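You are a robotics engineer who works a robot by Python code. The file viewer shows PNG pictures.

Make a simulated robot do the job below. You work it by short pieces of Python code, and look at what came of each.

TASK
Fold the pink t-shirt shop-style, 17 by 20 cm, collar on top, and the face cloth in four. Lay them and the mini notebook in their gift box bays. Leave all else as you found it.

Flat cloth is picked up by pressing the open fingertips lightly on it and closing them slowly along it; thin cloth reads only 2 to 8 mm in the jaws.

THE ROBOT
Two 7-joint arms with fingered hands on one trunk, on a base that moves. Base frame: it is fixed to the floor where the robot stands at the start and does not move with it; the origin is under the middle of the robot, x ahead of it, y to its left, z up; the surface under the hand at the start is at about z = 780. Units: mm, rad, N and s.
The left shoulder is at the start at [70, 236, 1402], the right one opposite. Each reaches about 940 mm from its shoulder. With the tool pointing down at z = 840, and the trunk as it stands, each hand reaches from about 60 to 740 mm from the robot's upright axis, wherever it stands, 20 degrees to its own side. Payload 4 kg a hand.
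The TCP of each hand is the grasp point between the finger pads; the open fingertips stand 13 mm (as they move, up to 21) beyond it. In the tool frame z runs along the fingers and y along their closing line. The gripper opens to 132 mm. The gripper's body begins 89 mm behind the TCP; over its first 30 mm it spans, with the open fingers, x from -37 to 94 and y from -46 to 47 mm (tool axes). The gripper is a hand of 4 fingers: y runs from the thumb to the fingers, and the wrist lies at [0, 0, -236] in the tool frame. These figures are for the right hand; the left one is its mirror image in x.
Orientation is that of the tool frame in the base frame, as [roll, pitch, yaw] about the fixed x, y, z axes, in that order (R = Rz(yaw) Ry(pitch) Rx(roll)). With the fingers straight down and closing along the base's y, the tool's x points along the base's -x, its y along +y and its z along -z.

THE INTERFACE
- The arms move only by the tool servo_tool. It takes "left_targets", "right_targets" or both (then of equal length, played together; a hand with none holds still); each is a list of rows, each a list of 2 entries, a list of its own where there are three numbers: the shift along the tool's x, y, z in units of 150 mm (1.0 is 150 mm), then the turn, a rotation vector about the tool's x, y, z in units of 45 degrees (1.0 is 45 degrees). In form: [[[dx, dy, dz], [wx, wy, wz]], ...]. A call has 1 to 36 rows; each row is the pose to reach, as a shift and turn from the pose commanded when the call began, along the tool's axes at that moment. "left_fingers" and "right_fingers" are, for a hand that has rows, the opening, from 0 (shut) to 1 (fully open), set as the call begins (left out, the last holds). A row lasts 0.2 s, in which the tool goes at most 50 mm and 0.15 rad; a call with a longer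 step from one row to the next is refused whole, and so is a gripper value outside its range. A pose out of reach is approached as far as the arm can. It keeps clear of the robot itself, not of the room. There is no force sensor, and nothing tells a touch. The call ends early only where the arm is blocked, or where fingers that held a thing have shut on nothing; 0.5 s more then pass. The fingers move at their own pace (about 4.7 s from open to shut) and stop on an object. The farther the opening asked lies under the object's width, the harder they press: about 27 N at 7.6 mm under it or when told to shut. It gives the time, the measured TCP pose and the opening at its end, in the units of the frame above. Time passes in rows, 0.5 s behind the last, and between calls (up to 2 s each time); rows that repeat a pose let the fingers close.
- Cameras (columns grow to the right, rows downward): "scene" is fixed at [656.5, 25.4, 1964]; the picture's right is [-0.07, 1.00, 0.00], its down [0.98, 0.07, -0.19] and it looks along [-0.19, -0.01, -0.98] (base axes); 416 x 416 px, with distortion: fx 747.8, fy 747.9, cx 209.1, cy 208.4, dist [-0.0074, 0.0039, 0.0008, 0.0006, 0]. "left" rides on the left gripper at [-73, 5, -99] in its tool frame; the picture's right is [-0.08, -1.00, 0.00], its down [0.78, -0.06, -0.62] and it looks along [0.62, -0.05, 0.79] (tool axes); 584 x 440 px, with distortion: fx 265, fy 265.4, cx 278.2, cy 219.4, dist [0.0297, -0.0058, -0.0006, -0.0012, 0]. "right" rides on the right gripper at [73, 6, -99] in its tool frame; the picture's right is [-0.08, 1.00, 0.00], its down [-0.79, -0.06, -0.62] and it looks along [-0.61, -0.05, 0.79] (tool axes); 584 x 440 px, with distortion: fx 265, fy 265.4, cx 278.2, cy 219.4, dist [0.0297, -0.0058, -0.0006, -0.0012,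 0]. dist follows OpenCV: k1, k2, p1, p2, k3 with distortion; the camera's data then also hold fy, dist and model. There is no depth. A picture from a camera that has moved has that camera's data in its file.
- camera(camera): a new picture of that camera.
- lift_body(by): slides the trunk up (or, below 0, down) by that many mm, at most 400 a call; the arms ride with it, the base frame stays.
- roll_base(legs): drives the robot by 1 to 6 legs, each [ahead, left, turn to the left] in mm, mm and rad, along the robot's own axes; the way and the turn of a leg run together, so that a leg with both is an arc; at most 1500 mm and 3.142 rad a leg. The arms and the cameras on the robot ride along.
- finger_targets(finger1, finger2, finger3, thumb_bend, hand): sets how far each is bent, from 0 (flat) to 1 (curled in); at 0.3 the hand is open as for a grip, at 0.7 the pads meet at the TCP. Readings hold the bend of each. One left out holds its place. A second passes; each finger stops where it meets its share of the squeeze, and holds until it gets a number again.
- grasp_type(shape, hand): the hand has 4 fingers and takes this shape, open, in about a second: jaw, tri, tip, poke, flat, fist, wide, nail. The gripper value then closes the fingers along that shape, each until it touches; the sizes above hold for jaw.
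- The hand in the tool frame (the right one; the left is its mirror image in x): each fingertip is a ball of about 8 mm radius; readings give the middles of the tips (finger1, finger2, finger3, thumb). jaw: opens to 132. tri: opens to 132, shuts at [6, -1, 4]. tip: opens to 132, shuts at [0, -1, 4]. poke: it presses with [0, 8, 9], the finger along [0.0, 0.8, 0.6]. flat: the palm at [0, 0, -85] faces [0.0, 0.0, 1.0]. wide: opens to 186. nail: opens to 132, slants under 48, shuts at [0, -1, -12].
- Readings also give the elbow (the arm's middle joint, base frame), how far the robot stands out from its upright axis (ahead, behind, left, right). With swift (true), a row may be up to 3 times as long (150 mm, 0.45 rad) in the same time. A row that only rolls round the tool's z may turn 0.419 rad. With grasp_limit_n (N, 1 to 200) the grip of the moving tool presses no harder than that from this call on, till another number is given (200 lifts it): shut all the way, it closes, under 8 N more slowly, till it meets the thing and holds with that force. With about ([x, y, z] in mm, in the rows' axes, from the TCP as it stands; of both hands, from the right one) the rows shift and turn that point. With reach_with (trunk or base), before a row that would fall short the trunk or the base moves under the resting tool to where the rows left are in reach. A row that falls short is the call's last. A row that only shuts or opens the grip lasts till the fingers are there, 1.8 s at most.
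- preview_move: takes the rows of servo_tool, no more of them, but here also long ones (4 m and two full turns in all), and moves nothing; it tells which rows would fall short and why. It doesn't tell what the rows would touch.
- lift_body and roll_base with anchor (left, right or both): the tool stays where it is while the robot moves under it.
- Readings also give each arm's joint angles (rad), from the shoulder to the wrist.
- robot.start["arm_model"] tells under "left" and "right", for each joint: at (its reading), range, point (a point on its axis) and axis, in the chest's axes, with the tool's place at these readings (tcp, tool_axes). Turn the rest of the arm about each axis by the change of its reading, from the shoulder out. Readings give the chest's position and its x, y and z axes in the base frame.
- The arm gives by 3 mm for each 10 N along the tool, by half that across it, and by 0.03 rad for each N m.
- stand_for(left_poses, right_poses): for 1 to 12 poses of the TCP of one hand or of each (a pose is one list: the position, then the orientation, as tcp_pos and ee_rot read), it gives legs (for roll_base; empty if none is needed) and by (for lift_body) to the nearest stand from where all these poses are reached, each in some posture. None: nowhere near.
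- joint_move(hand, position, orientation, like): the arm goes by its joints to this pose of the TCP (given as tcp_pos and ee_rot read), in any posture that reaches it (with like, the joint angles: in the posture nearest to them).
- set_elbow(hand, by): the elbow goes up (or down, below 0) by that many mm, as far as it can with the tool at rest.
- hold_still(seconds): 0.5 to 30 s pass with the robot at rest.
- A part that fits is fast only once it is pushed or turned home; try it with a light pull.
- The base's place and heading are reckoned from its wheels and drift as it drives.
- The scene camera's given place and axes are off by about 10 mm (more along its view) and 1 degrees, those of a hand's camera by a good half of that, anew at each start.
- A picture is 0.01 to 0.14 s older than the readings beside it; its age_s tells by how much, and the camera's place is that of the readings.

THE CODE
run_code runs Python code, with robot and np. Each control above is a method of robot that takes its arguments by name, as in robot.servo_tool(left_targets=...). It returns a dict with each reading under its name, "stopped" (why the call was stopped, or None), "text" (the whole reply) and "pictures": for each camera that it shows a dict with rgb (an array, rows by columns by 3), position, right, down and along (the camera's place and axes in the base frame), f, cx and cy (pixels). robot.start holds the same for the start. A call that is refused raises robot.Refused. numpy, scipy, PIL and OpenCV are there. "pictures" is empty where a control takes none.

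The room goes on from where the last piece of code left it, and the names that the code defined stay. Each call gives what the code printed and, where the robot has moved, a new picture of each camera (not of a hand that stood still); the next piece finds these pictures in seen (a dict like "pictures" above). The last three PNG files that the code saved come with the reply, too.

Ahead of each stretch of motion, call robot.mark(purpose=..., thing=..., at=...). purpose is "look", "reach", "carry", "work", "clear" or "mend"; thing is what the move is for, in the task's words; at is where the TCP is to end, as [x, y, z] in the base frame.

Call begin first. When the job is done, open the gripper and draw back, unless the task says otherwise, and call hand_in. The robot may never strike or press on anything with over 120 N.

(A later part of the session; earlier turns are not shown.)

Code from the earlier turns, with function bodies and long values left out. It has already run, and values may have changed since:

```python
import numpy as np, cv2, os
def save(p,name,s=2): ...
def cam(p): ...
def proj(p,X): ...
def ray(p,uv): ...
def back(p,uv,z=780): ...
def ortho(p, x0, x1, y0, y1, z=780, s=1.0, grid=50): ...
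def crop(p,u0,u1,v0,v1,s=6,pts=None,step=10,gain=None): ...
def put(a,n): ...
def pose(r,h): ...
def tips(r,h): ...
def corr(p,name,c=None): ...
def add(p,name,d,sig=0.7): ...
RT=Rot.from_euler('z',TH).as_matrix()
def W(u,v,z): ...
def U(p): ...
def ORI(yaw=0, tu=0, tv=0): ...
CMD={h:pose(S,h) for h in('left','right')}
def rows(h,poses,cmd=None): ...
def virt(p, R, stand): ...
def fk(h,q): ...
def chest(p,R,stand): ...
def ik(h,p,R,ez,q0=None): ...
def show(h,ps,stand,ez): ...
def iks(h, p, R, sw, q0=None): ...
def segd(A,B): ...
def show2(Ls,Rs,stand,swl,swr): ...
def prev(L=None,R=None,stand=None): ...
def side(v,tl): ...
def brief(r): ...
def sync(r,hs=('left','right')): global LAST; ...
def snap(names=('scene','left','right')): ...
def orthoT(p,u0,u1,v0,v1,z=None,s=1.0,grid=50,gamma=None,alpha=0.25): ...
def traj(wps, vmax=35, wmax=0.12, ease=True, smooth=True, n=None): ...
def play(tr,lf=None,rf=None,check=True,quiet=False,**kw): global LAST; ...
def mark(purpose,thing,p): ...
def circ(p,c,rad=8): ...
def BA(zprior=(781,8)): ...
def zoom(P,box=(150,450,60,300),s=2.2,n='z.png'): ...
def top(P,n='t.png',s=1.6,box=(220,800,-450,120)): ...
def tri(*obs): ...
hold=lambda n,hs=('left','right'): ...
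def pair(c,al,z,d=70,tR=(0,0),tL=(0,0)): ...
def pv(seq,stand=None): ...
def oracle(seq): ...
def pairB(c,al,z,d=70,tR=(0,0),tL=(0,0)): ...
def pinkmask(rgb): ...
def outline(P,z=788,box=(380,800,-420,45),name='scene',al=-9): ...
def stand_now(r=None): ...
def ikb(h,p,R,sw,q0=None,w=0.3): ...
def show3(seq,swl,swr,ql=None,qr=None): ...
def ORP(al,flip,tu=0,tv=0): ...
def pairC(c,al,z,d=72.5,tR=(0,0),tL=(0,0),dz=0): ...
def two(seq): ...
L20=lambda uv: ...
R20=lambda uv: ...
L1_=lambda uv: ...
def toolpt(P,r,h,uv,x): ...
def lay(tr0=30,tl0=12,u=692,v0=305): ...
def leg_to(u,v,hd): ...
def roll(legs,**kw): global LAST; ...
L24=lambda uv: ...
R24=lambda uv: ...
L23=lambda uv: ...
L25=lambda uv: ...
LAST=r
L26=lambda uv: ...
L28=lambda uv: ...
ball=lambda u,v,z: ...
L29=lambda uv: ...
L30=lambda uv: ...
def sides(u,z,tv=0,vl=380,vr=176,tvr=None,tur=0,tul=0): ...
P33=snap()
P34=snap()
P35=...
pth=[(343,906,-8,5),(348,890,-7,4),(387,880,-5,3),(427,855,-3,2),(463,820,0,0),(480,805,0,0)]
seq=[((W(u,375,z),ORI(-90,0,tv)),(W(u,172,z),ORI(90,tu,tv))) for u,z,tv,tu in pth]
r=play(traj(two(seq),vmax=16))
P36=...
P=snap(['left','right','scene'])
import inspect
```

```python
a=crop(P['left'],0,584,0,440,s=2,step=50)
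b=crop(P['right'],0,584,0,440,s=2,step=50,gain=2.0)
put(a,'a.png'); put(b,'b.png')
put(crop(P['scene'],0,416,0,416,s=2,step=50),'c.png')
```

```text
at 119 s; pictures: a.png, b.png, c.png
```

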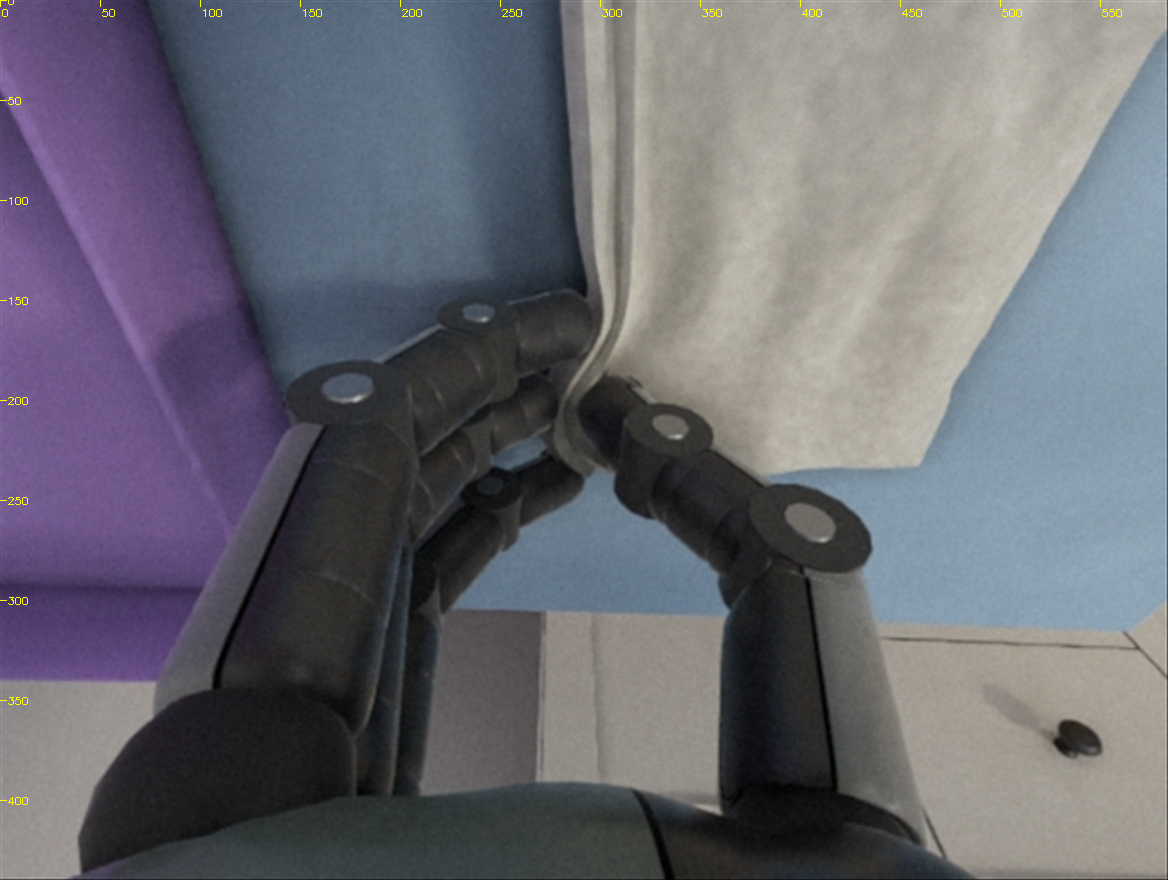

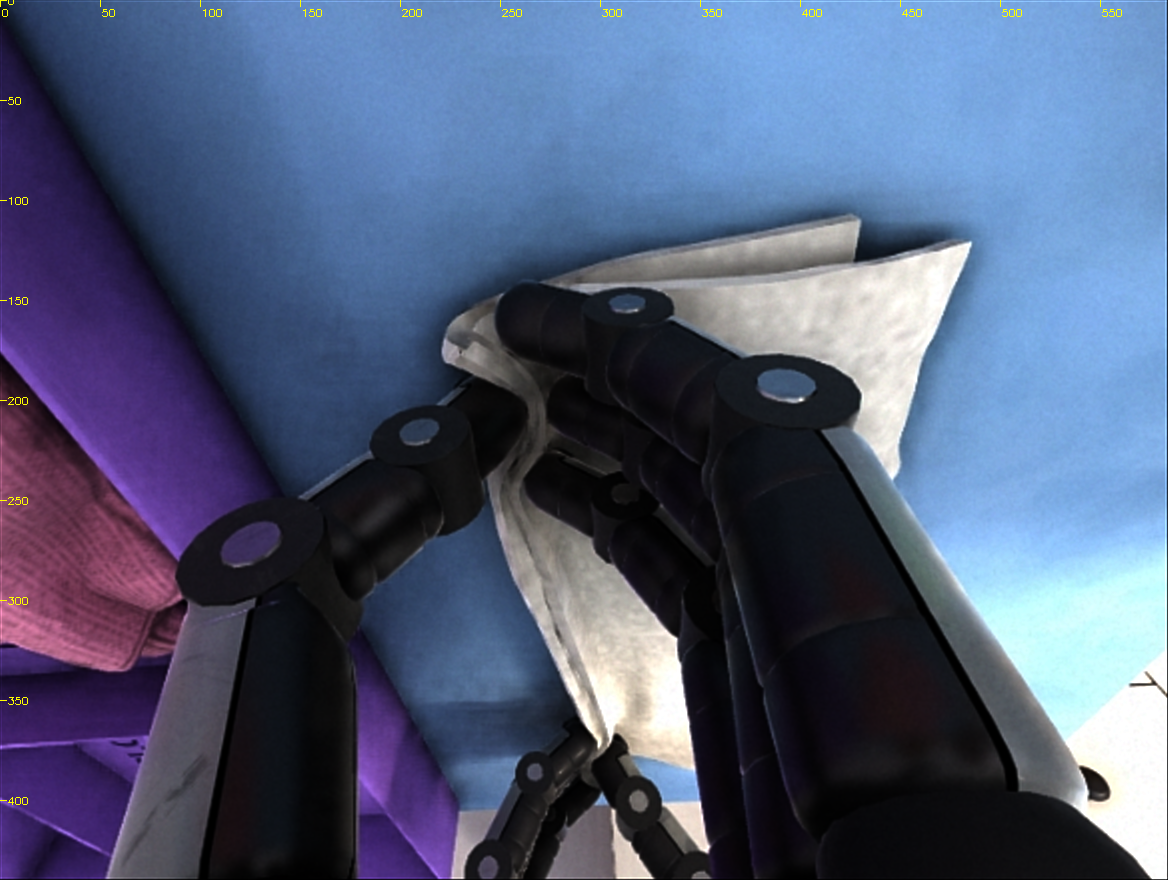

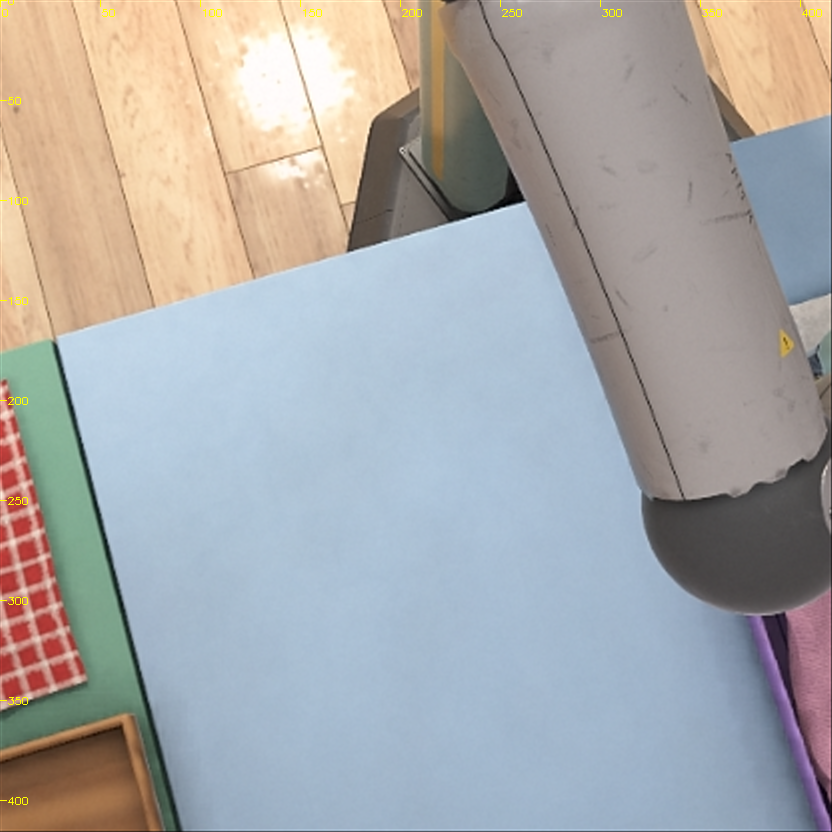

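```python
print(stand_now())
def pr(u,z,tv,tu=(0,0)):
    return ((W(u,375,z),ORI(-90,tu[0],tv)),(W(u,172,z),ORI(90,tu[1],tv)))
for name,seq in {
 'back30':[pr(510,935,0),pr(490,890,-30),pr(400,803,-30)],
 'back45':[pr(510,935,0),pr(490,890,-45),pr(400,803,-45)],
 'back60':[pr(510,935,0),pr(490,890,-60),pr(400,803,-60)],
 'fwd20':[pr(380,935,0),pr(400,890,20),pr(480,803,20)],
 'fwd30':[pr(380,935,0),pr(400,890,30),pr(480,803,30)],
 'fwd45':[pr(380,935,0),pr(400,890,45),pr(480,803,45)],
 }.items():
    print(name, oracle([(a,b,None) for a,b in seq]))
print(LAST['text'][:1800])
```

```text
(np.float64(109.84967438671833), np.float64(109.47556365295388), np.float64(20.33729923380153), 45.59999999999991)
back30 (0, [])
back45 (54.7, ['right hand would fall short: row 2, 3 (row 2: joint 3, 5 at its end (1 is at the shoulder); short by 6.0 mm and 0.087 rad; another'])
back60 (90.9, ['right hand would fall short: row 2, 3 (row 2: joint 3, 5 at its end (1 is at the shoulder); short by 16.0 mm and 0.349 rad; anothe'])
fwd20 (0, [])
fwd30 (29.0, ['left hand would fall short: row 3 (row 3: joint 3 at its end (1 is at the shoulder); short by 9.0 mm and 0.0 rad; another posture '])
fwd45 (119.0, ['left hand would fall short: row 3 (row 3: joint 3, 5 at its end (1 is at the shoulder); short by 99.0 mm and 0.0 rad; the last pos'])
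t: 119.3
left_tcp_pos: [320.1, 517.1, 805.1]
left_ee_rot: [-3.141, 0.002, 1.929]
left_opening: 0.0
left_shape: jaw
left_bend: [0.72, 0.69, 0.73, 0.69]
left_fingertips: [[-22.7, 1.8, 5.3], [0.4, 7.4, 5.8], [23.1, -0.6, 4.0], [0.0, -13.4, 3.5]]
left_joint angles: [-0.005, 0.007, -0.297, 1.504, -0.098, -1.494, 0.037]
left_elbow: [-10.0, 378.0, 1100.1]
right_tcp_pos: [390.2, 329.2, 806.2]
right_ee_rot: [3.141, 0.003, -1.213]
right_opening: 0.0
right_shape: jaw
right_bend: [0.74, 0.7, 0.73, 0.67]
right_fingertips: [[23.2, -1.1, 3.1], [-0.3, 6.8, 5.8], [-22.4, -0.2, 4.6], [-0.4, -13.5, 4.7]]
right_joint angles: [1.162, 0.251, -2.169, 1.576, -0.862, -0.401, 0.087]
right_elbow: [545.9, 164.9, 1295.0]
left joints allow a turn about the tool's z of: [5.585, -2.094]
right joints allow a turn about the tool's z of: [6.283, -3.316]
trunk travel left (down, up): [-926.0, 14.0]
robot x, y, heading: [64.8, 140.9, 0.711]
stands out: [490.0, 290.0, 300.0, 370.0]
chest position: [69.4, 143.6, 1447.6]
chest axes: [[0.7546, 0.6561, -0.0027], [-0.6562, 0.7546, 0.0001], [0.0021, 0.0017, 1.0]]
at 119 s; pictures: scene
```

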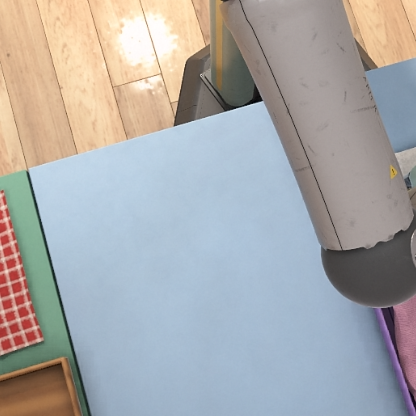

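```python
for k,v in list(globals().items()):
    try:
        if isinstance(v,dict) and any(n in v for n in ('left','right')):
            s=[]
            for n in ('left','right'):
                if n in v and isinstance(v[n],dict) and 'rgb' in v[n]:
                    s.append((n,np.round(U(np.array(v[n]['position'])),0).tolist()))
            if s: print(k,s)
    except Exception as e: pass
```

```text
seen [('left', [486.0, 300.0, 904.0]), ('right', [475.0, 98.0, 904.0])]
P0 [('left', [643.0, 68.0, 1053.0]), ('right', [396.0, -388.0, 1049.0])]
P1 [('left', [771.0, 19.0, 1098.0]), ('right', [523.0, -436.0, 1094.0])]
P2 [('left', [639.0, -109.0, 925.0]), ('right', [640.0, -288.0, 925.0])]
P [('left', [486.0, 300.0, 904.0]), ('right', [475.0, 98.0, 904.0])]
P3 [('left', [639.0, -109.0, 895.0]), ('right', [639.0, -289.0, 893.0])]
P4 [('left', [636.0, -110.0, 896.0]), ('right', [636.0, -289.0, 895.0])]
P5 [('left', [591.0, -109.0, 964.0]), ('right', [590.0, -289.0, 963.0])]
P6 [('left', [504.0, -108.0, 1051.0]), ('right', [503.0, -290.0, 1050.0])]
P7 [('left', [672.0, -107.0, 902.0]), ('right', [672.0, -290.0, 901.0])]
P8 [('left', [695.0, -108.0, 937.0]), ('right', [695.0, -289.0, 935.0])]
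P9 [('left', [530.0, -102.0, 925.0]), ('right', [524.0, -284.0, 925.0])]
P10 [('left', [533.0, -106.0, 896.0]), ('right', [529.0, -262.0, 894.0])]
P11 [('left', [533.0, -106.0, 895.0]), ('right', [529.0, -263.0, 894.0])]
P12 [('left', [533.0, -106.0, 894.0]), ('right', [529.0, -263.0, 894.0])]
P13 [('left', [674.0, -105.0, 1043.0]), ('right', [633.0, -264.0, 1042.0])]
P14 [('left', [524.0, -108.0, 905.0]), ('right', [495.0, -267.0, 904.0])]
P15 [('left', [477.0, -113.0, 945.0]), ('right', [449.0, -272.0, 944.0])]
P16 [('left', [395.0, -162.0, 919.0]), ('right', [552.0, -183.0, 931.0])]
P17 [('left', [397.0, -162.0, 886.0]), ('right', [550.0, -181.0, 895.0])]
P18 [('left', [400.0, -163.0, 888.0]), ('right', [551.0, -180.0, 895.0])]
P19 [('left', [399.0, -113.0, 972.0]), ('right', [548.0, -152.0, 981.0])]
P20 [('left', [406.0, -57.0, 1100.0]), ('right', [550.0, -115.0, 1104.0])]
P21 [('left', [426.0, 136.0, 1100.0]), ('right', [582.0, 148.0, 1104.0])]
P22 [('left', [526.0, 281.0, 1102.0]), ('right', [677.0, 269.0, 1104.0])]
P23 [('left', [530.0, 71.0, 923.0]), ('right', [685.0, 78.0, 935.0])]
P24 [('left', [530.0, 50.0, 993.0]), ('right', [684.0, 59.0, 1006.0])]
P25 [('left', [767.0, 146.0, 971.0]), ('right', [488.0, -24.0, 1024.0])]
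P26 [('left', [747.0, 133.0, 948.0])]
P27 [('left', [712.0, 133.0, 902.0])]
P28 [('left', [735.0, 133.0, 964.0])]
P29 [('left', [692.0, 131.0, 915.0])]
P30 [('left', [669.0, 125.0, 987.0]), ('right', [488.0, -24.0, 1024.0])]
P31 [('left', [565.0, 338.0, 988.0]), ('right', [428.0, 147.0, 1024.0])]
P32 [('left', [397.0, 300.0, 941.0]), ('right', [386.0, 100.0, 940.0])]
P33 [('left', [398.0, 299.0, 896.0]), ('right', [386.0, 98.0, 896.0])]
P34 [('left', [398.0, 299.0, 897.0]), ('right', [386.0, 98.0, 897.0])]
P35 [('left', [365.0, 299.0, 1022.0]), ('right', [354.0, 89.0, 1011.0])]
P36 [('left', [486.0, 300.0, 904.0]), ('right', [475.0, 98.0, 904.0])]
at 119 s; pictures: none, as the robot has not moved
```

```python
put(np.hstack([crop(P35['left'],0,584,0,440,s=1.5,step=50),crop(P35['right'],0,584,0,440,s=1.5,step=50,gain=2)]),'a.png')
put(np.hstack([crop(P34['left'],0,584,0,440,s=1.5,step=50),crop(P34['right'],0,584,0,440,s=1.5,step=50,gain=2)]),'b.png')
put(np.hstack([crop(P33['left'],0,584,0,440,s=1.5,step=50),crop(P33['right'],0,584,0,440,s=1.5,step=50,gain=2)]),'c.png')
```

```text
at 119 s; pictures: a.png, b.png, c.png
```

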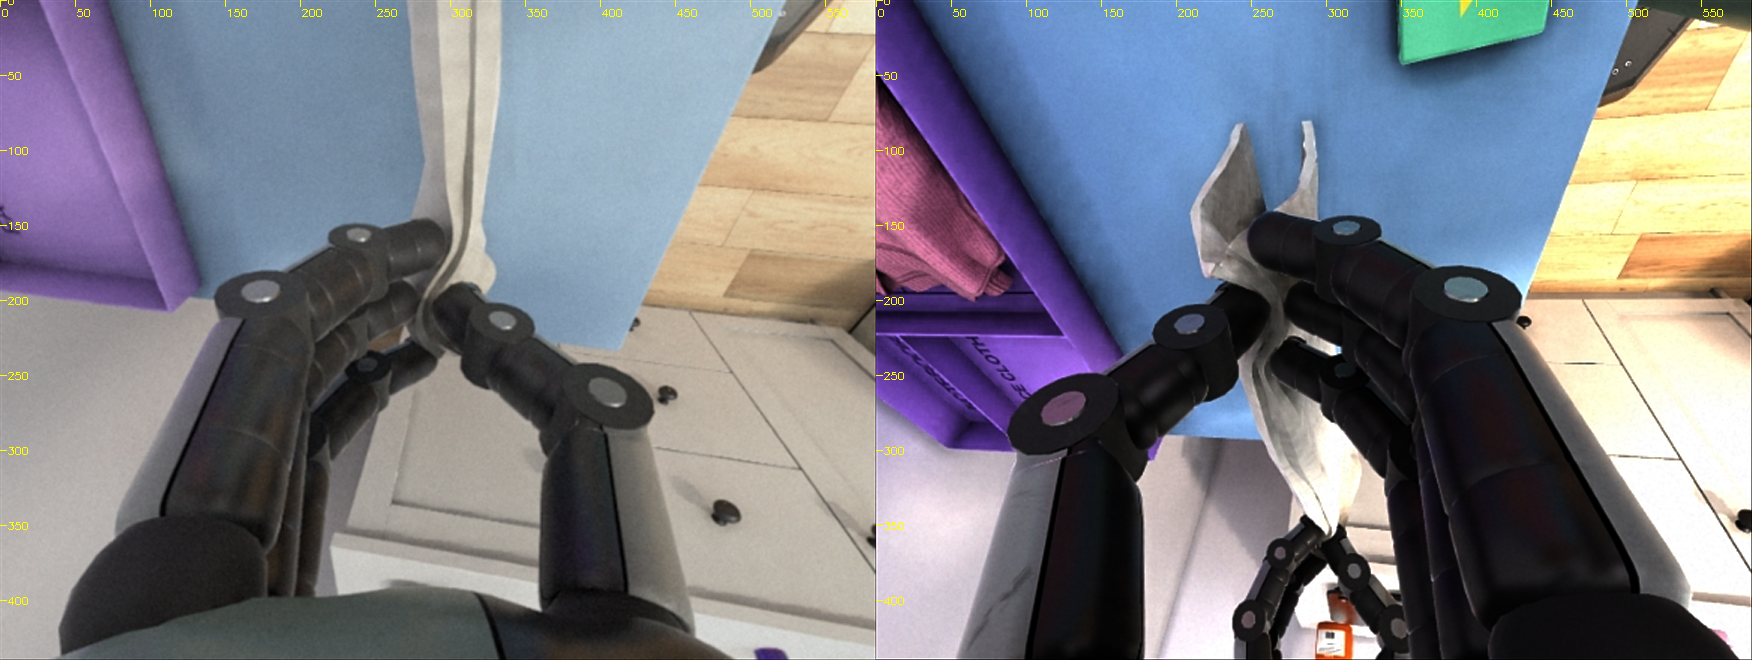

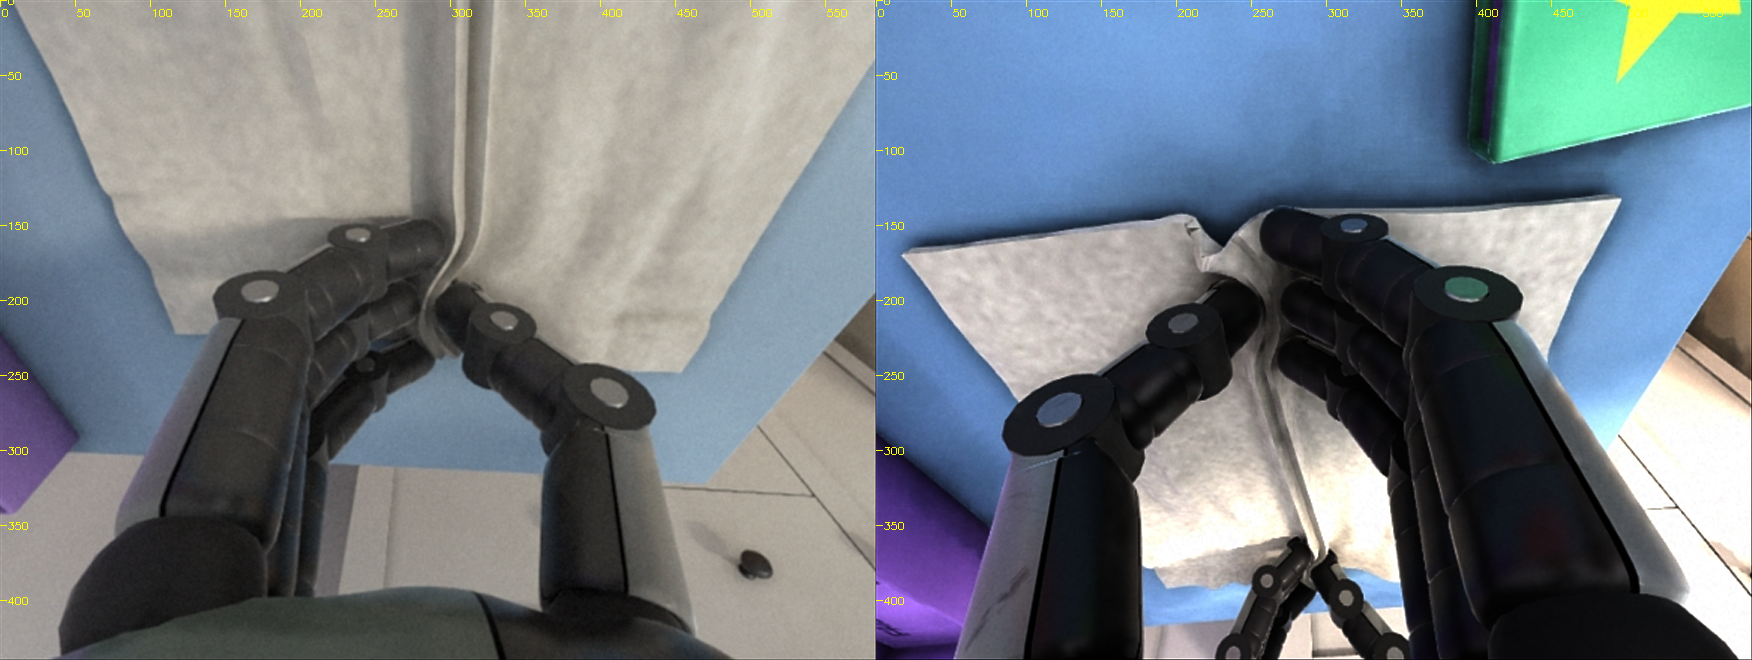

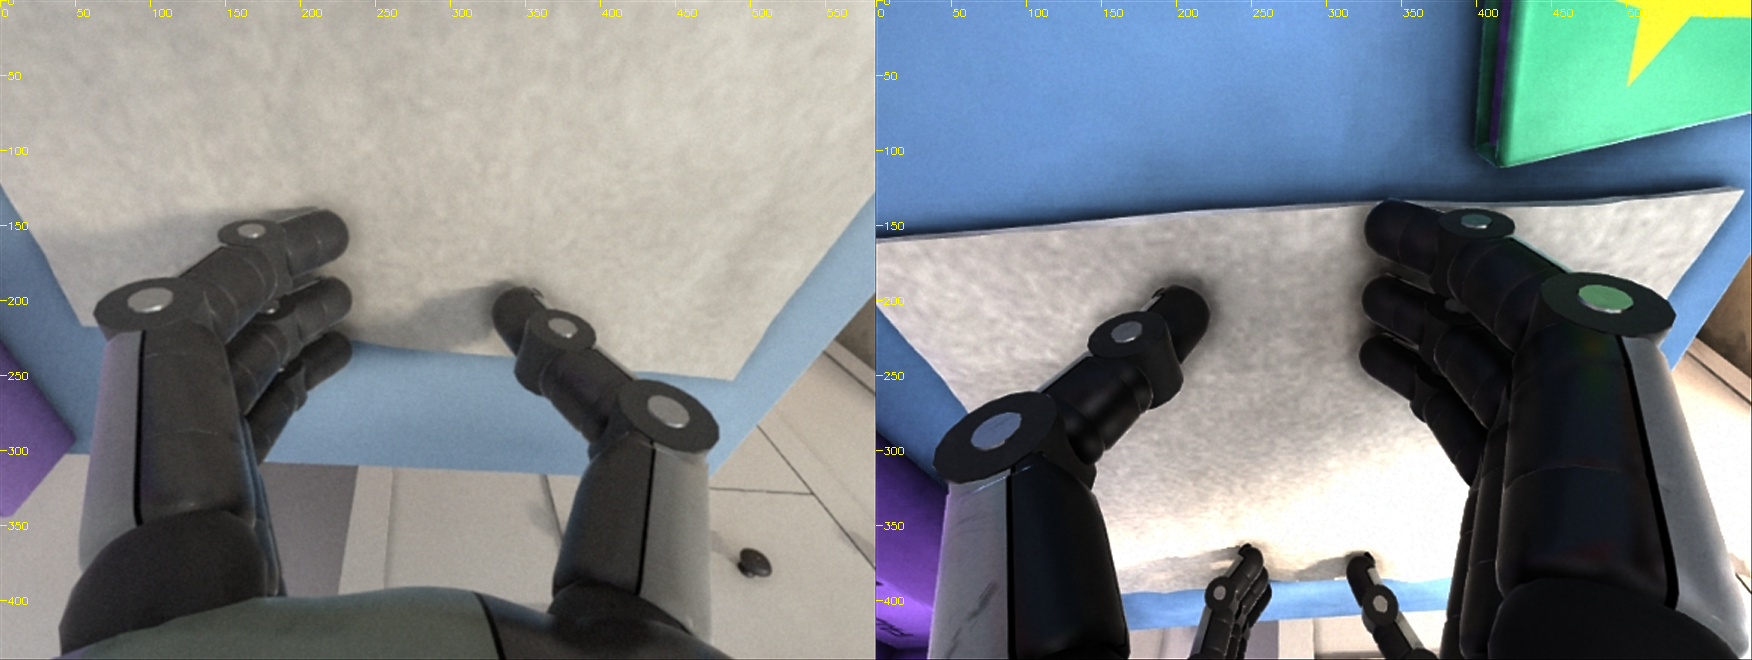

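```python
def bk(p,nm,uv,z): return np.round(U(back(corr(p,nm),uv,z)),1)
print('pinched, left cam far corner',bk(P34['left'],'left',(116,222),783),'near',bk(P34['left'],'left',(455,248),783))
print('pinched, right cam far corner',bk(P34['right'],'right',(17,167),783),'near',bk(P34['right'],'right',(496,133),783))
print('open, left far',bk(P33['left'],'left',(54,215),783),'near',bk(P33['left'],'left',(488,253),783), 'right near',bk(P33['right'],'right',(578,126),783))
for z in (786,792,798):
    print(z,'now top right',bk(P['right'],'right',(485,121),z),'top left',bk(P['left'],'left',(460,232),z))
print('now bottom right',bk(P['right'],'right',(429,108),783))
put(crop(P['right'],380,520,80,180,s=8,step=10,gain=1.3),'a.png')
put(crop(P['right'],280,460,220,420,s=5,step=20,gain=3),'b.png')
```

```text
pinched, left cam far corner [489.2 400.7 783. ] near [285.6 400.6 783. ]
pinched, right cam far corner [500.9 148.1 783. ] near [286.3 150.8 783. ]
open, left far [521.6 398.2 783. ] near [264.2 403.  783. ] right near [255.8 149.1 783. ]
786 now top right [384.5 145.3 786. ] top left [368.5 394.  786. ]
792 now top right [389. 143. 792.] top left [374.2 389.3 792. ]
798 now top right [393.4 140.7 798. ] top left [380.  384.6 798. ]
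now bottom right [408.7 138.7 783. ]
at 119 s; pictures: a.png, b.png
```

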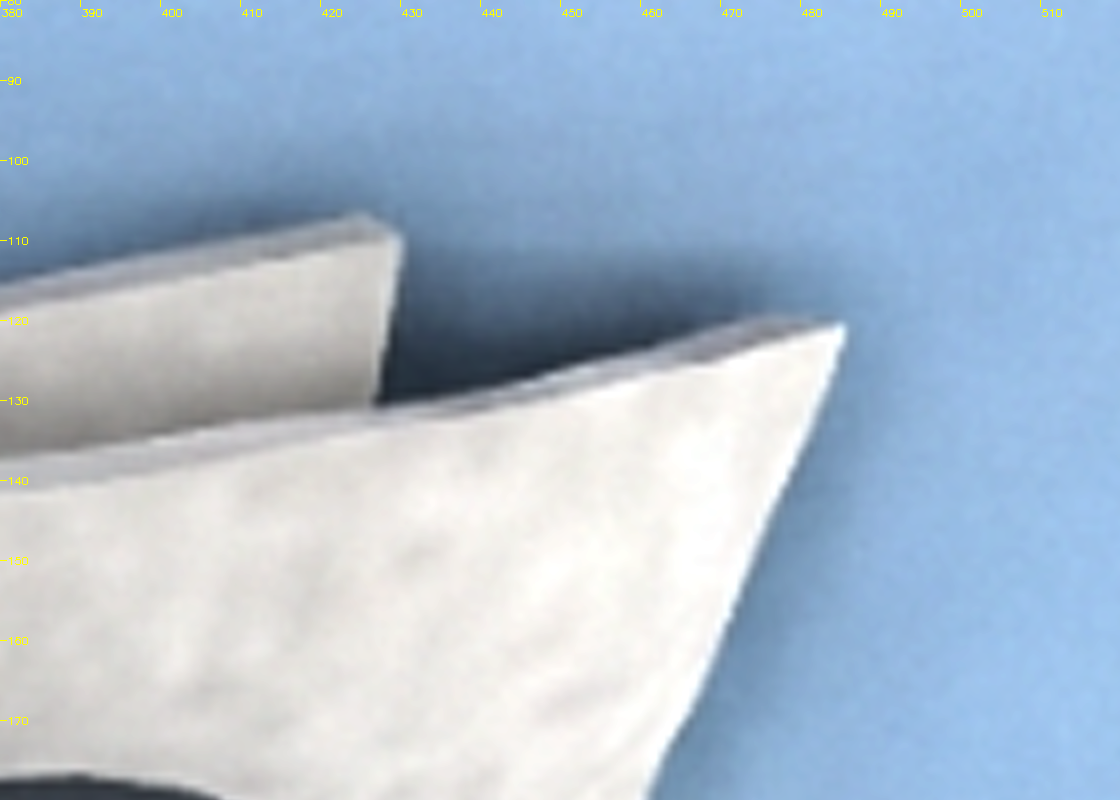

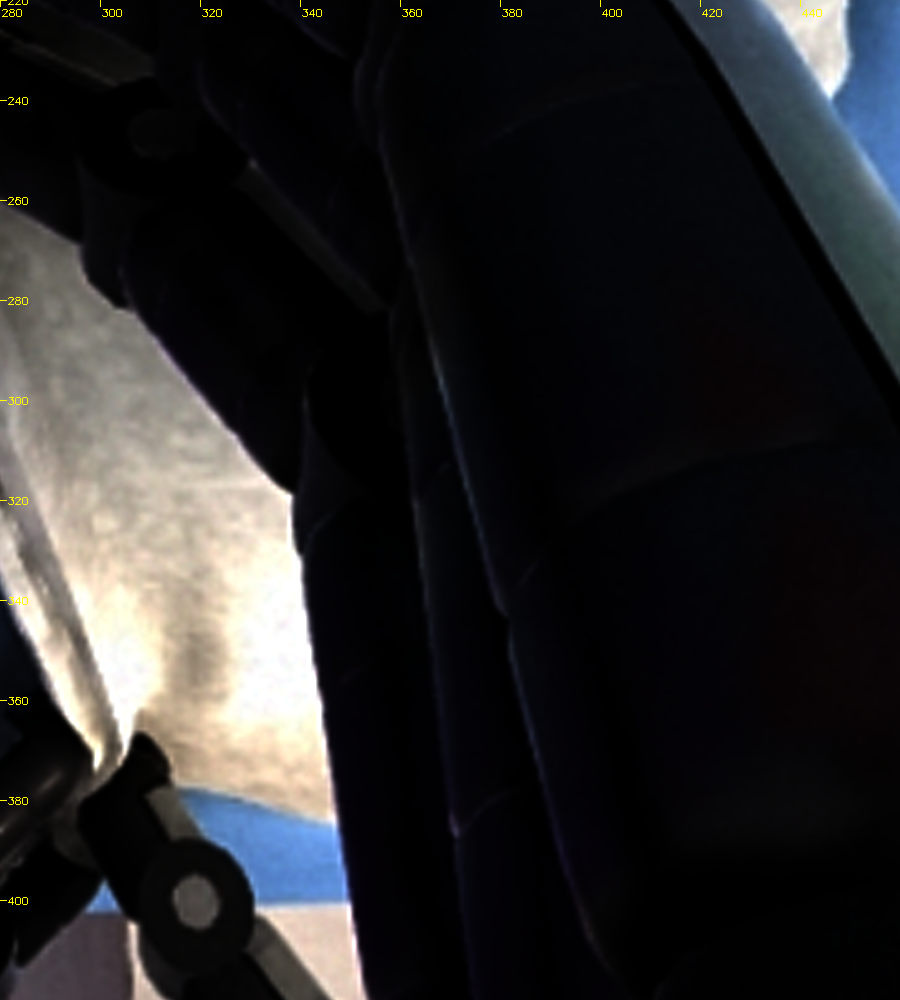

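```python
print('notebook corners',bk(P35['right'],'right',(352,43),797),bk(P35['right'],'right',(445,20),797),bk(P33['right'],'right',(418,109),797))
def pr(u,z,tv,dv=0):
    return ((W(u,375+dv,z),ORI(-90,0,tv)),(W(u,172+dv,z),ORI(90,0,tv)))
seq=[pr(490,870,-10,3),pr(510,932,-28,10),pr(500,899,-30,12),pr(462,879,-30,12),pr(420,866,-28,12)]
rest=[pr(382,836,-15,12),pr(358,805,0,12),pr(318,805,0,12)]
print(oracle([(a,b,None) for a,b in seq+rest]))
```

```text
notebook corners [332.7 130.8 797. ] [278.7 122.7 797. ] [333.3 131.1 797. ]
(0, [])
at 119 s; pictures: scene
```

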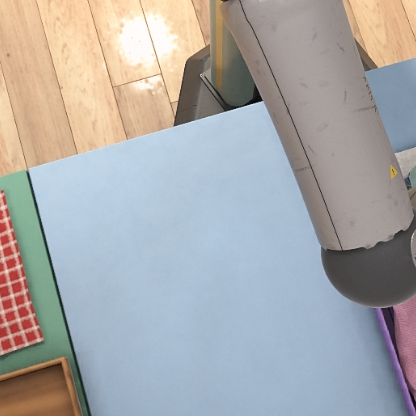

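```python
mark('mend','face cloth',seq[1][0][0])
r=play(traj(two(seq[:2]),vmax=32))
P37=snap(['left','right'])
put(np.hstack([crop(P37['left'],0,584,0,440,s=1.5,step=50),crop(P37['right'],0,584,0,440,s=1.5,step=50,gain=2)]),'a.png')
```

```text
t 121.2 stopped None base [64.8, 140.9, 0.711] trunk [-926.0, 14.0]
left uvz [510.48 384.05 932.4 ] dcmd [ 0.48 -0.95  0.4 ] drot [0.11 0.29 0.12] open 0.0 bend [0.72, 0.68, 0.73, 0.69] q [-0.24  0.01 -0.19  2.01 -0.15 -1.29 -0.02] elb [  45.  332. 1101.]
right uvz [511.68 182.7  931.9 ] dcmd [ 1.68  0.7  -0.1 ] drot [ 0.4   0.01 -0.01] open 0.0 bend [0.74, 0.7, 0.73, 0.67] q [ 1.4  -0.   -2.25  1.93 -1.37 -0.75  0.88] elb [ 567.   57. 1366.]
at 122 s; pictures: scene, right, left, a.png
```

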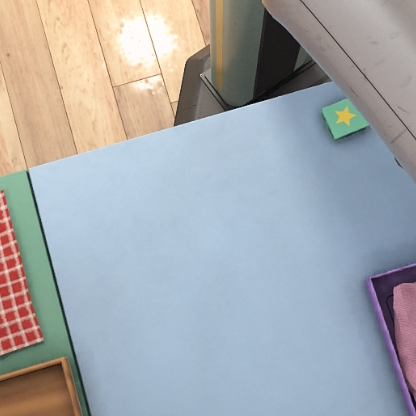

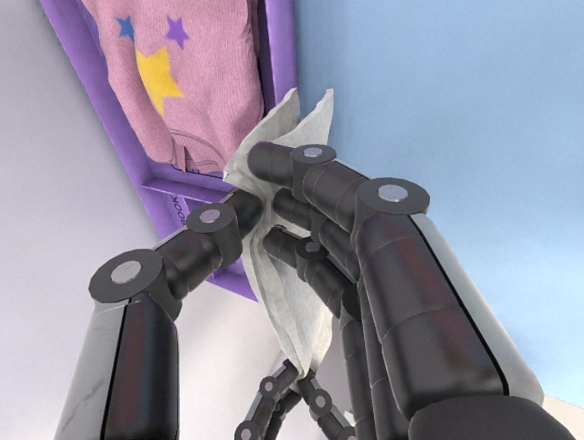

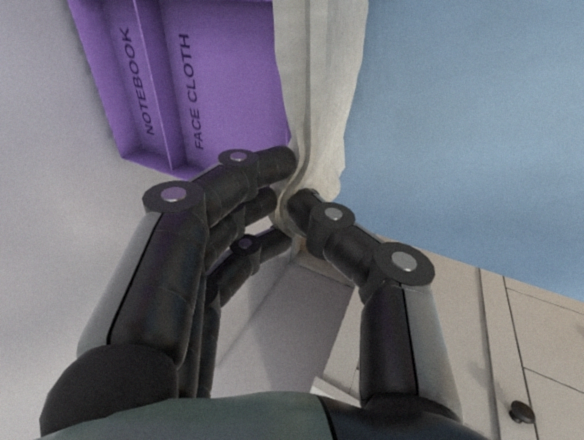

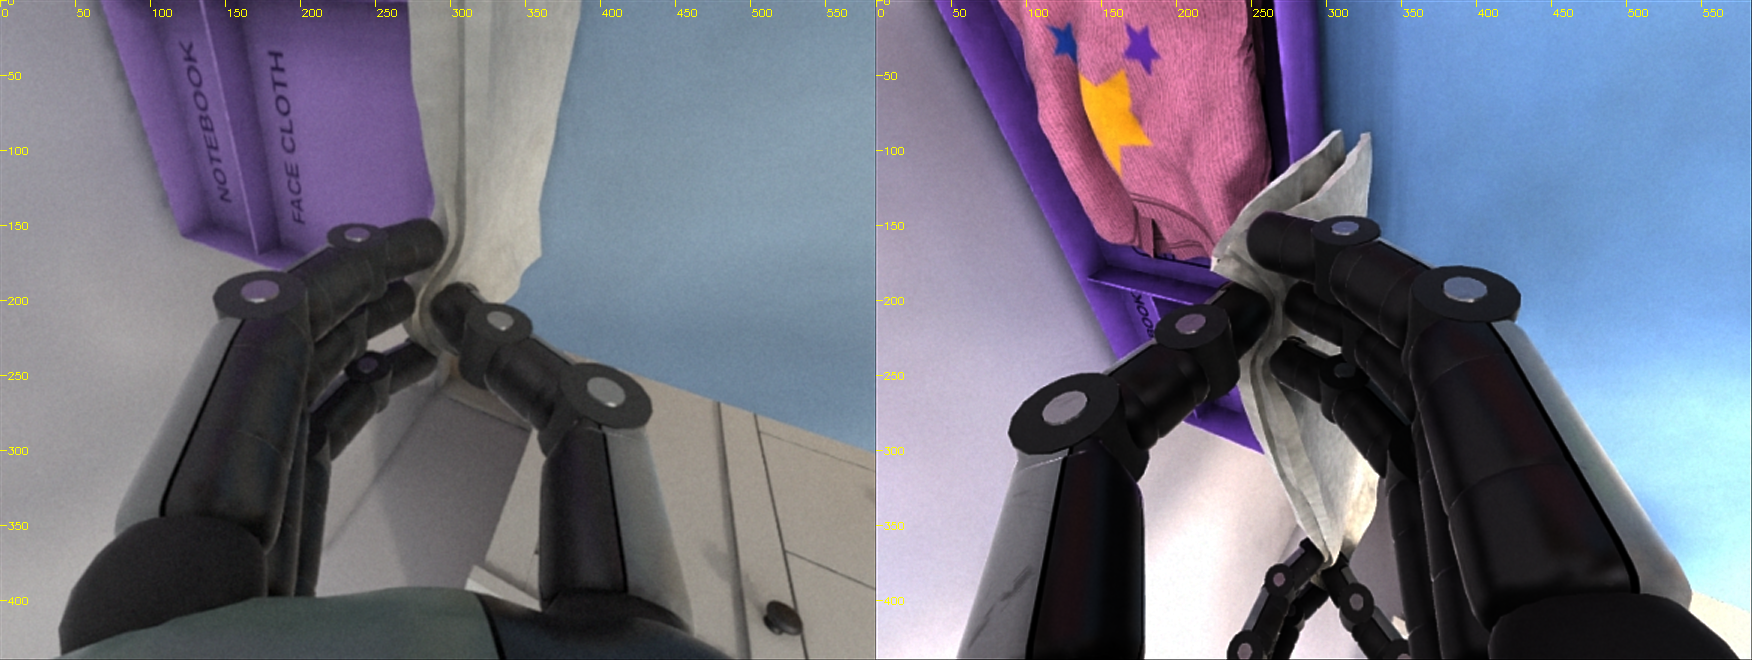

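```python
seq=[pr(494,912,-30,12),pr(476,888,-32,12),pr(444,871,-32,12),pr(408,860,-30,12)]
mark('work','face cloth',seq[-1][0][0])
r=play(traj(two(seq),vmax=22))
P38=snap(['left','right'])
put(np.hstack([crop(P38['left'],0,584,0,440,s=1.5,step=50),crop(P38['right'],0,584,0,440,s=1.5,step=50,gain=2)]),'a.png')
```

```text
t 123.8 stopped None base [64.8, 140.9, 0.711] trunk [-926.0, 14.0]
left uvz [408.   385.89 859.3 ] dcmd [-0.   -1.11 -0.7 ] drot [ 0.11 -0.11  0.01] open 0.0 bend [0.72, 0.68, 0.73, 0.69] q [-0.55  0.09 -0.12  2.01 -0.19 -0.94 -0.03] elb [ -59.  324. 1135.]
right uvz [408.84 184.46 860.1 ] dcmd [0.84 0.46 0.1 ] drot [ 0.   0.  -0.3] open 0.0 bend [0.74, 0.7, 0.73, 0.67] q [ 1.14 -0.32 -2.44  1.73 -1.46 -0.79  1.2 ] elb [ 481.  133. 1291.]
at 124 s; pictures: scene, right, left, a.png
```

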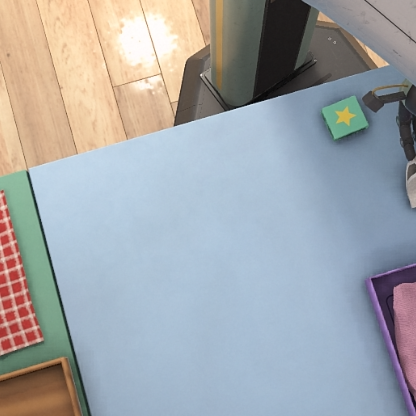

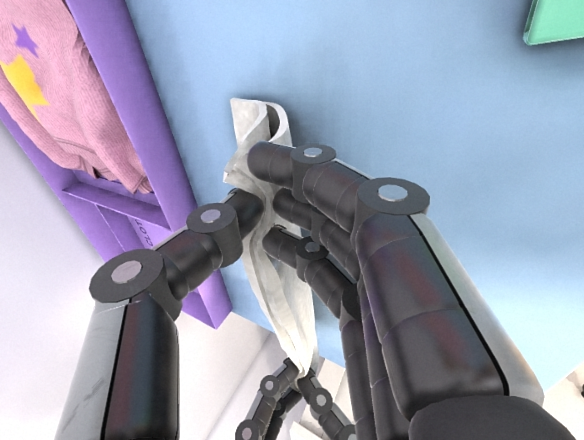

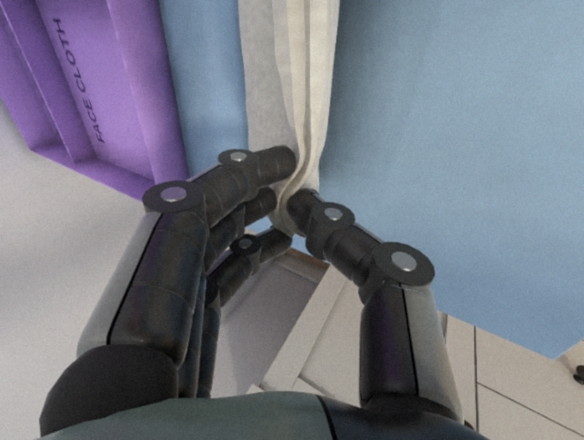

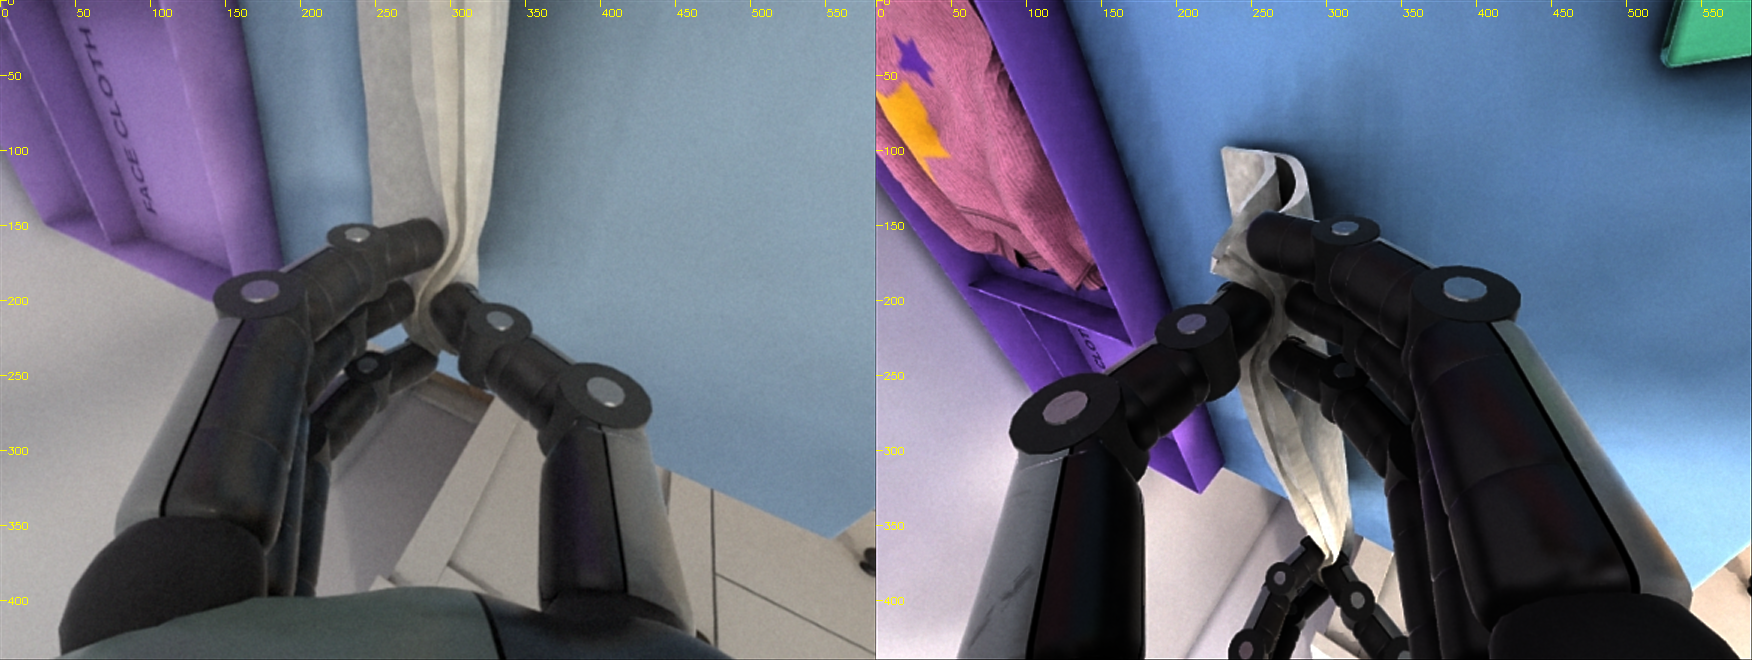

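```python
put(crop(P38['right'],210,310,80,160,s=10,step=10,gain=1.5),'a.png')
for uv in [(231,98),(252,99),(265,102)]: print(uv,bk(P38['right'],'right',uv,785))
for uv in [(240,5),(246,100),(247,145),(248,210)]: print(uv,bk(P38['left'],'left',uv,786))
```

```text
(231, 98) [483.9 158.  785. ]
(252, 99) [465.9 157.6 785. ]
(265, 102) [455.6 158.9 785. ]
(240, 5) [486.4 309.6 786. ]
(246, 100) [482.2 362.1 786. ]
(247, 145) [481.3 395.9 786. ]
(248, 210) [480.  460.5 786. ]
at 124 s; pictures: a.png
```

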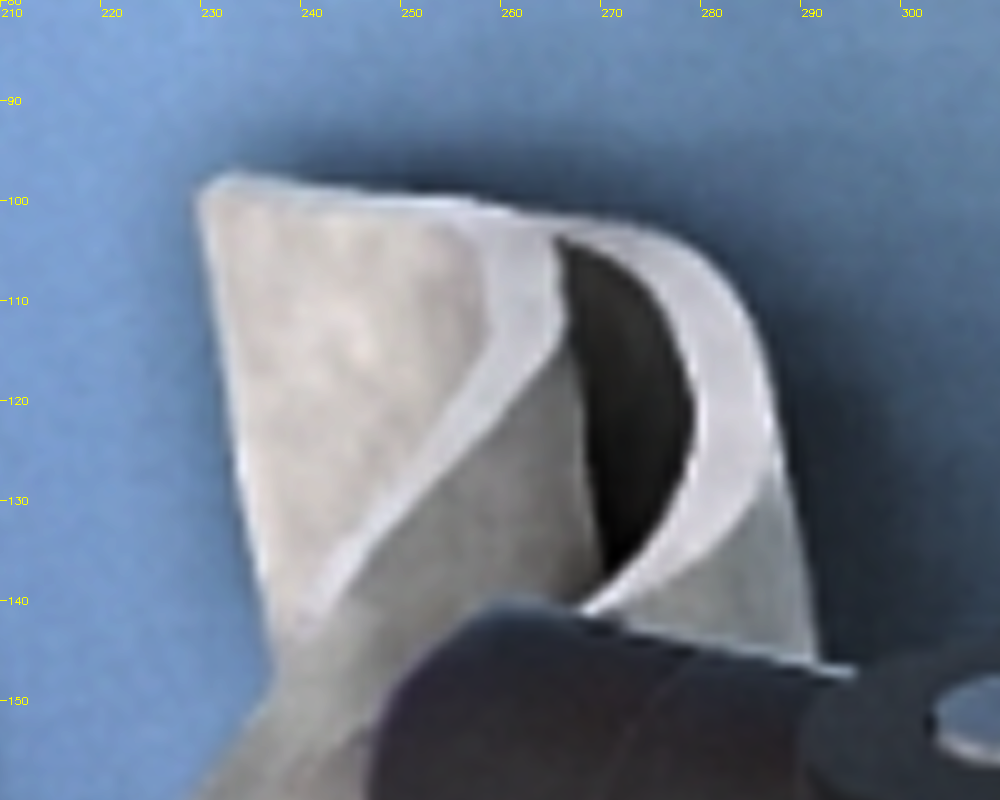

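```python
def sideview(p,nm,v,u0,u1,z0,z1,s=6,gamma=1.5):
    q=corr(p,nm); us=u0+np.arange(int((u1-u0)*s))/s; zs=z1-np.arange(int((z1-z0)*s))/s
    Z,A=np.meshgrid(zs,us,indexing='ij')
    uv=proj(q,np.stack([A,np.full_like(A,v),Z],-1)@RT.T).astype(np.float32)
    im=cv2.remap(q['rgb'],uv[...,0],uv[...,1],cv2.INTER_CUBIC); im=np.ascontiguousarray((255*(im/255.)**gamma).astype(np.uint8))
    for x in range(int(np.ceil(u0/10))*10,int(u1),10): c=int((x-u0)*s); cv2.line(im,(c,0),(c,6),(255,255,0),1); cv2.putText(im,str(x),(c,16),0,0.35,(255,255,0),1)
    for x in range(int(np.ceil(z0/10))*10,int(z1),10): c=int((z1-x)*s); cv2.line(im,(0,c),(6,c),(255,255,0),1); cv2.putText(im,str(x),(7,c+4),0,0.35,(255,255,0),1)
    return im
put(sideview(P38['right'],'right',158,380,500,765,885,s=7),'a.png')
put(sideview(P37['right'],'right',158,480,600,800,950,s=6),'b.png')
put(sideview(P36['right'],'right',143,370,510,765,825,s=7),'c.png')
```

```text
at 124 s; pictures: a.png, b.png, c.png
```

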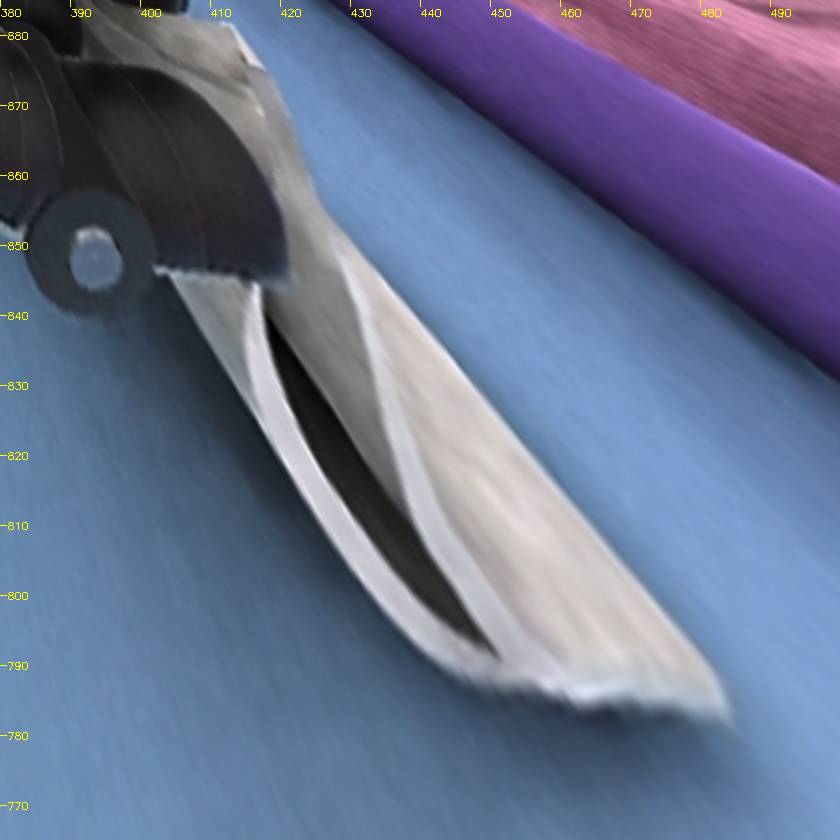

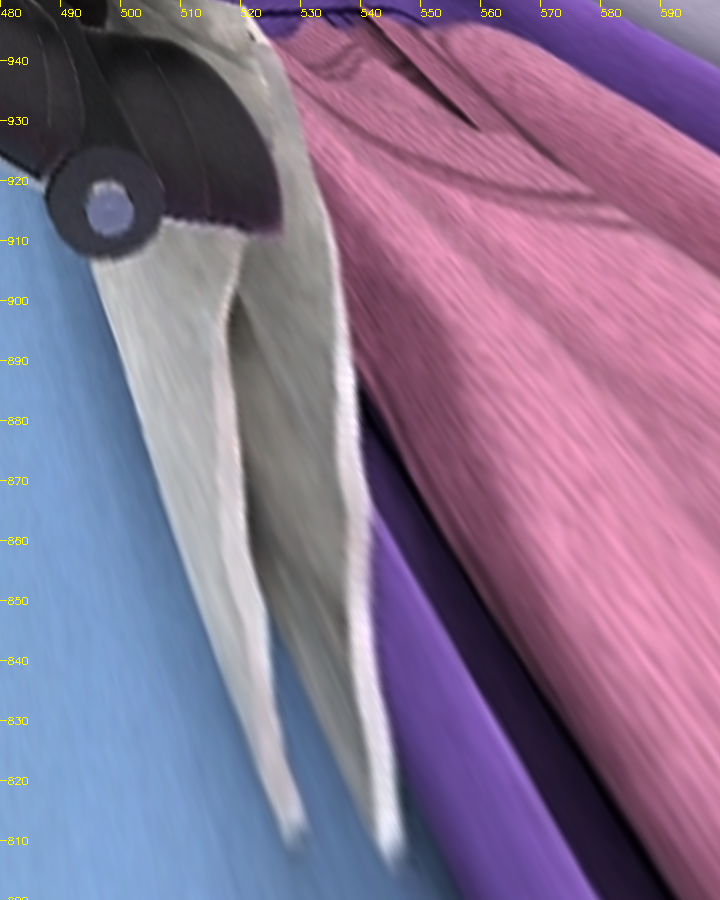

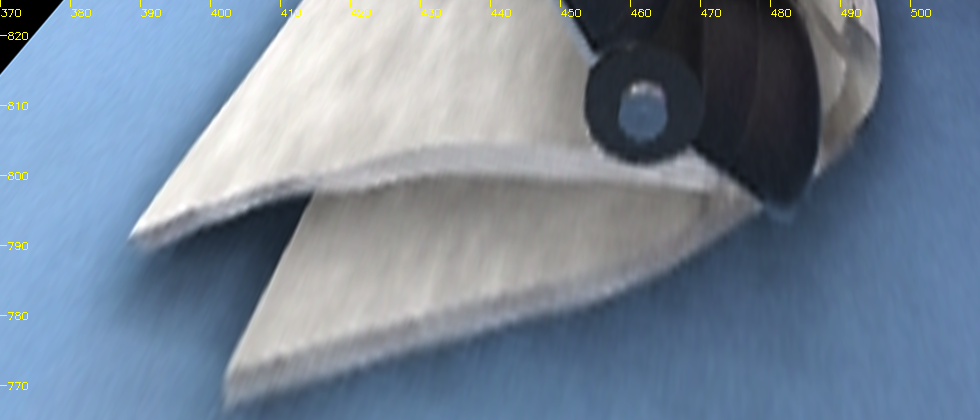

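```python
seq=[pr(384,834,-27,12),pr(368,812,-10,12),pr(364,805,0,12)]
mark('work','face cloth',seq[-1][0][0])
r=play(traj(two(seq),vmax=20))
P39=snap(['left','right'])
put(np.hstack([crop(P39['left'],0,584,0,440,s=1.5,step=50),crop(P39['right'],0,584,0,440,s=1.5,step=50,gain=2)]),'a.png')
```

```text
t 125.9 stopped None base [64.8, 140.9, 0.711] trunk [-926.0, 14.0]
left uvz [364.35 385.58 805.7 ] dcmd [ 0.35 -1.42  0.7 ] drot [-0.11  0.21 -0.11] open 0.0 bend [0.72, 0.69, 0.74, 0.69] q [-0.32  0.08 -0.21  1.81 -0.11 -1.48 -0.02] elb [  12.  347. 1108.]
right uvz [364.09 184.35 805.6 ] dcmd [0.09 0.35 0.6 ] drot [-0.11 -0.21 -0.01] open 0.0 bend [0.74, 0.69, 0.73, 0.67] q [ 1.06  0.11 -2.18  1.7  -0.96 -0.59  0.35] elb [ 540.    5. 1259.]
at 126 s; pictures: scene, right, left, a.png
```

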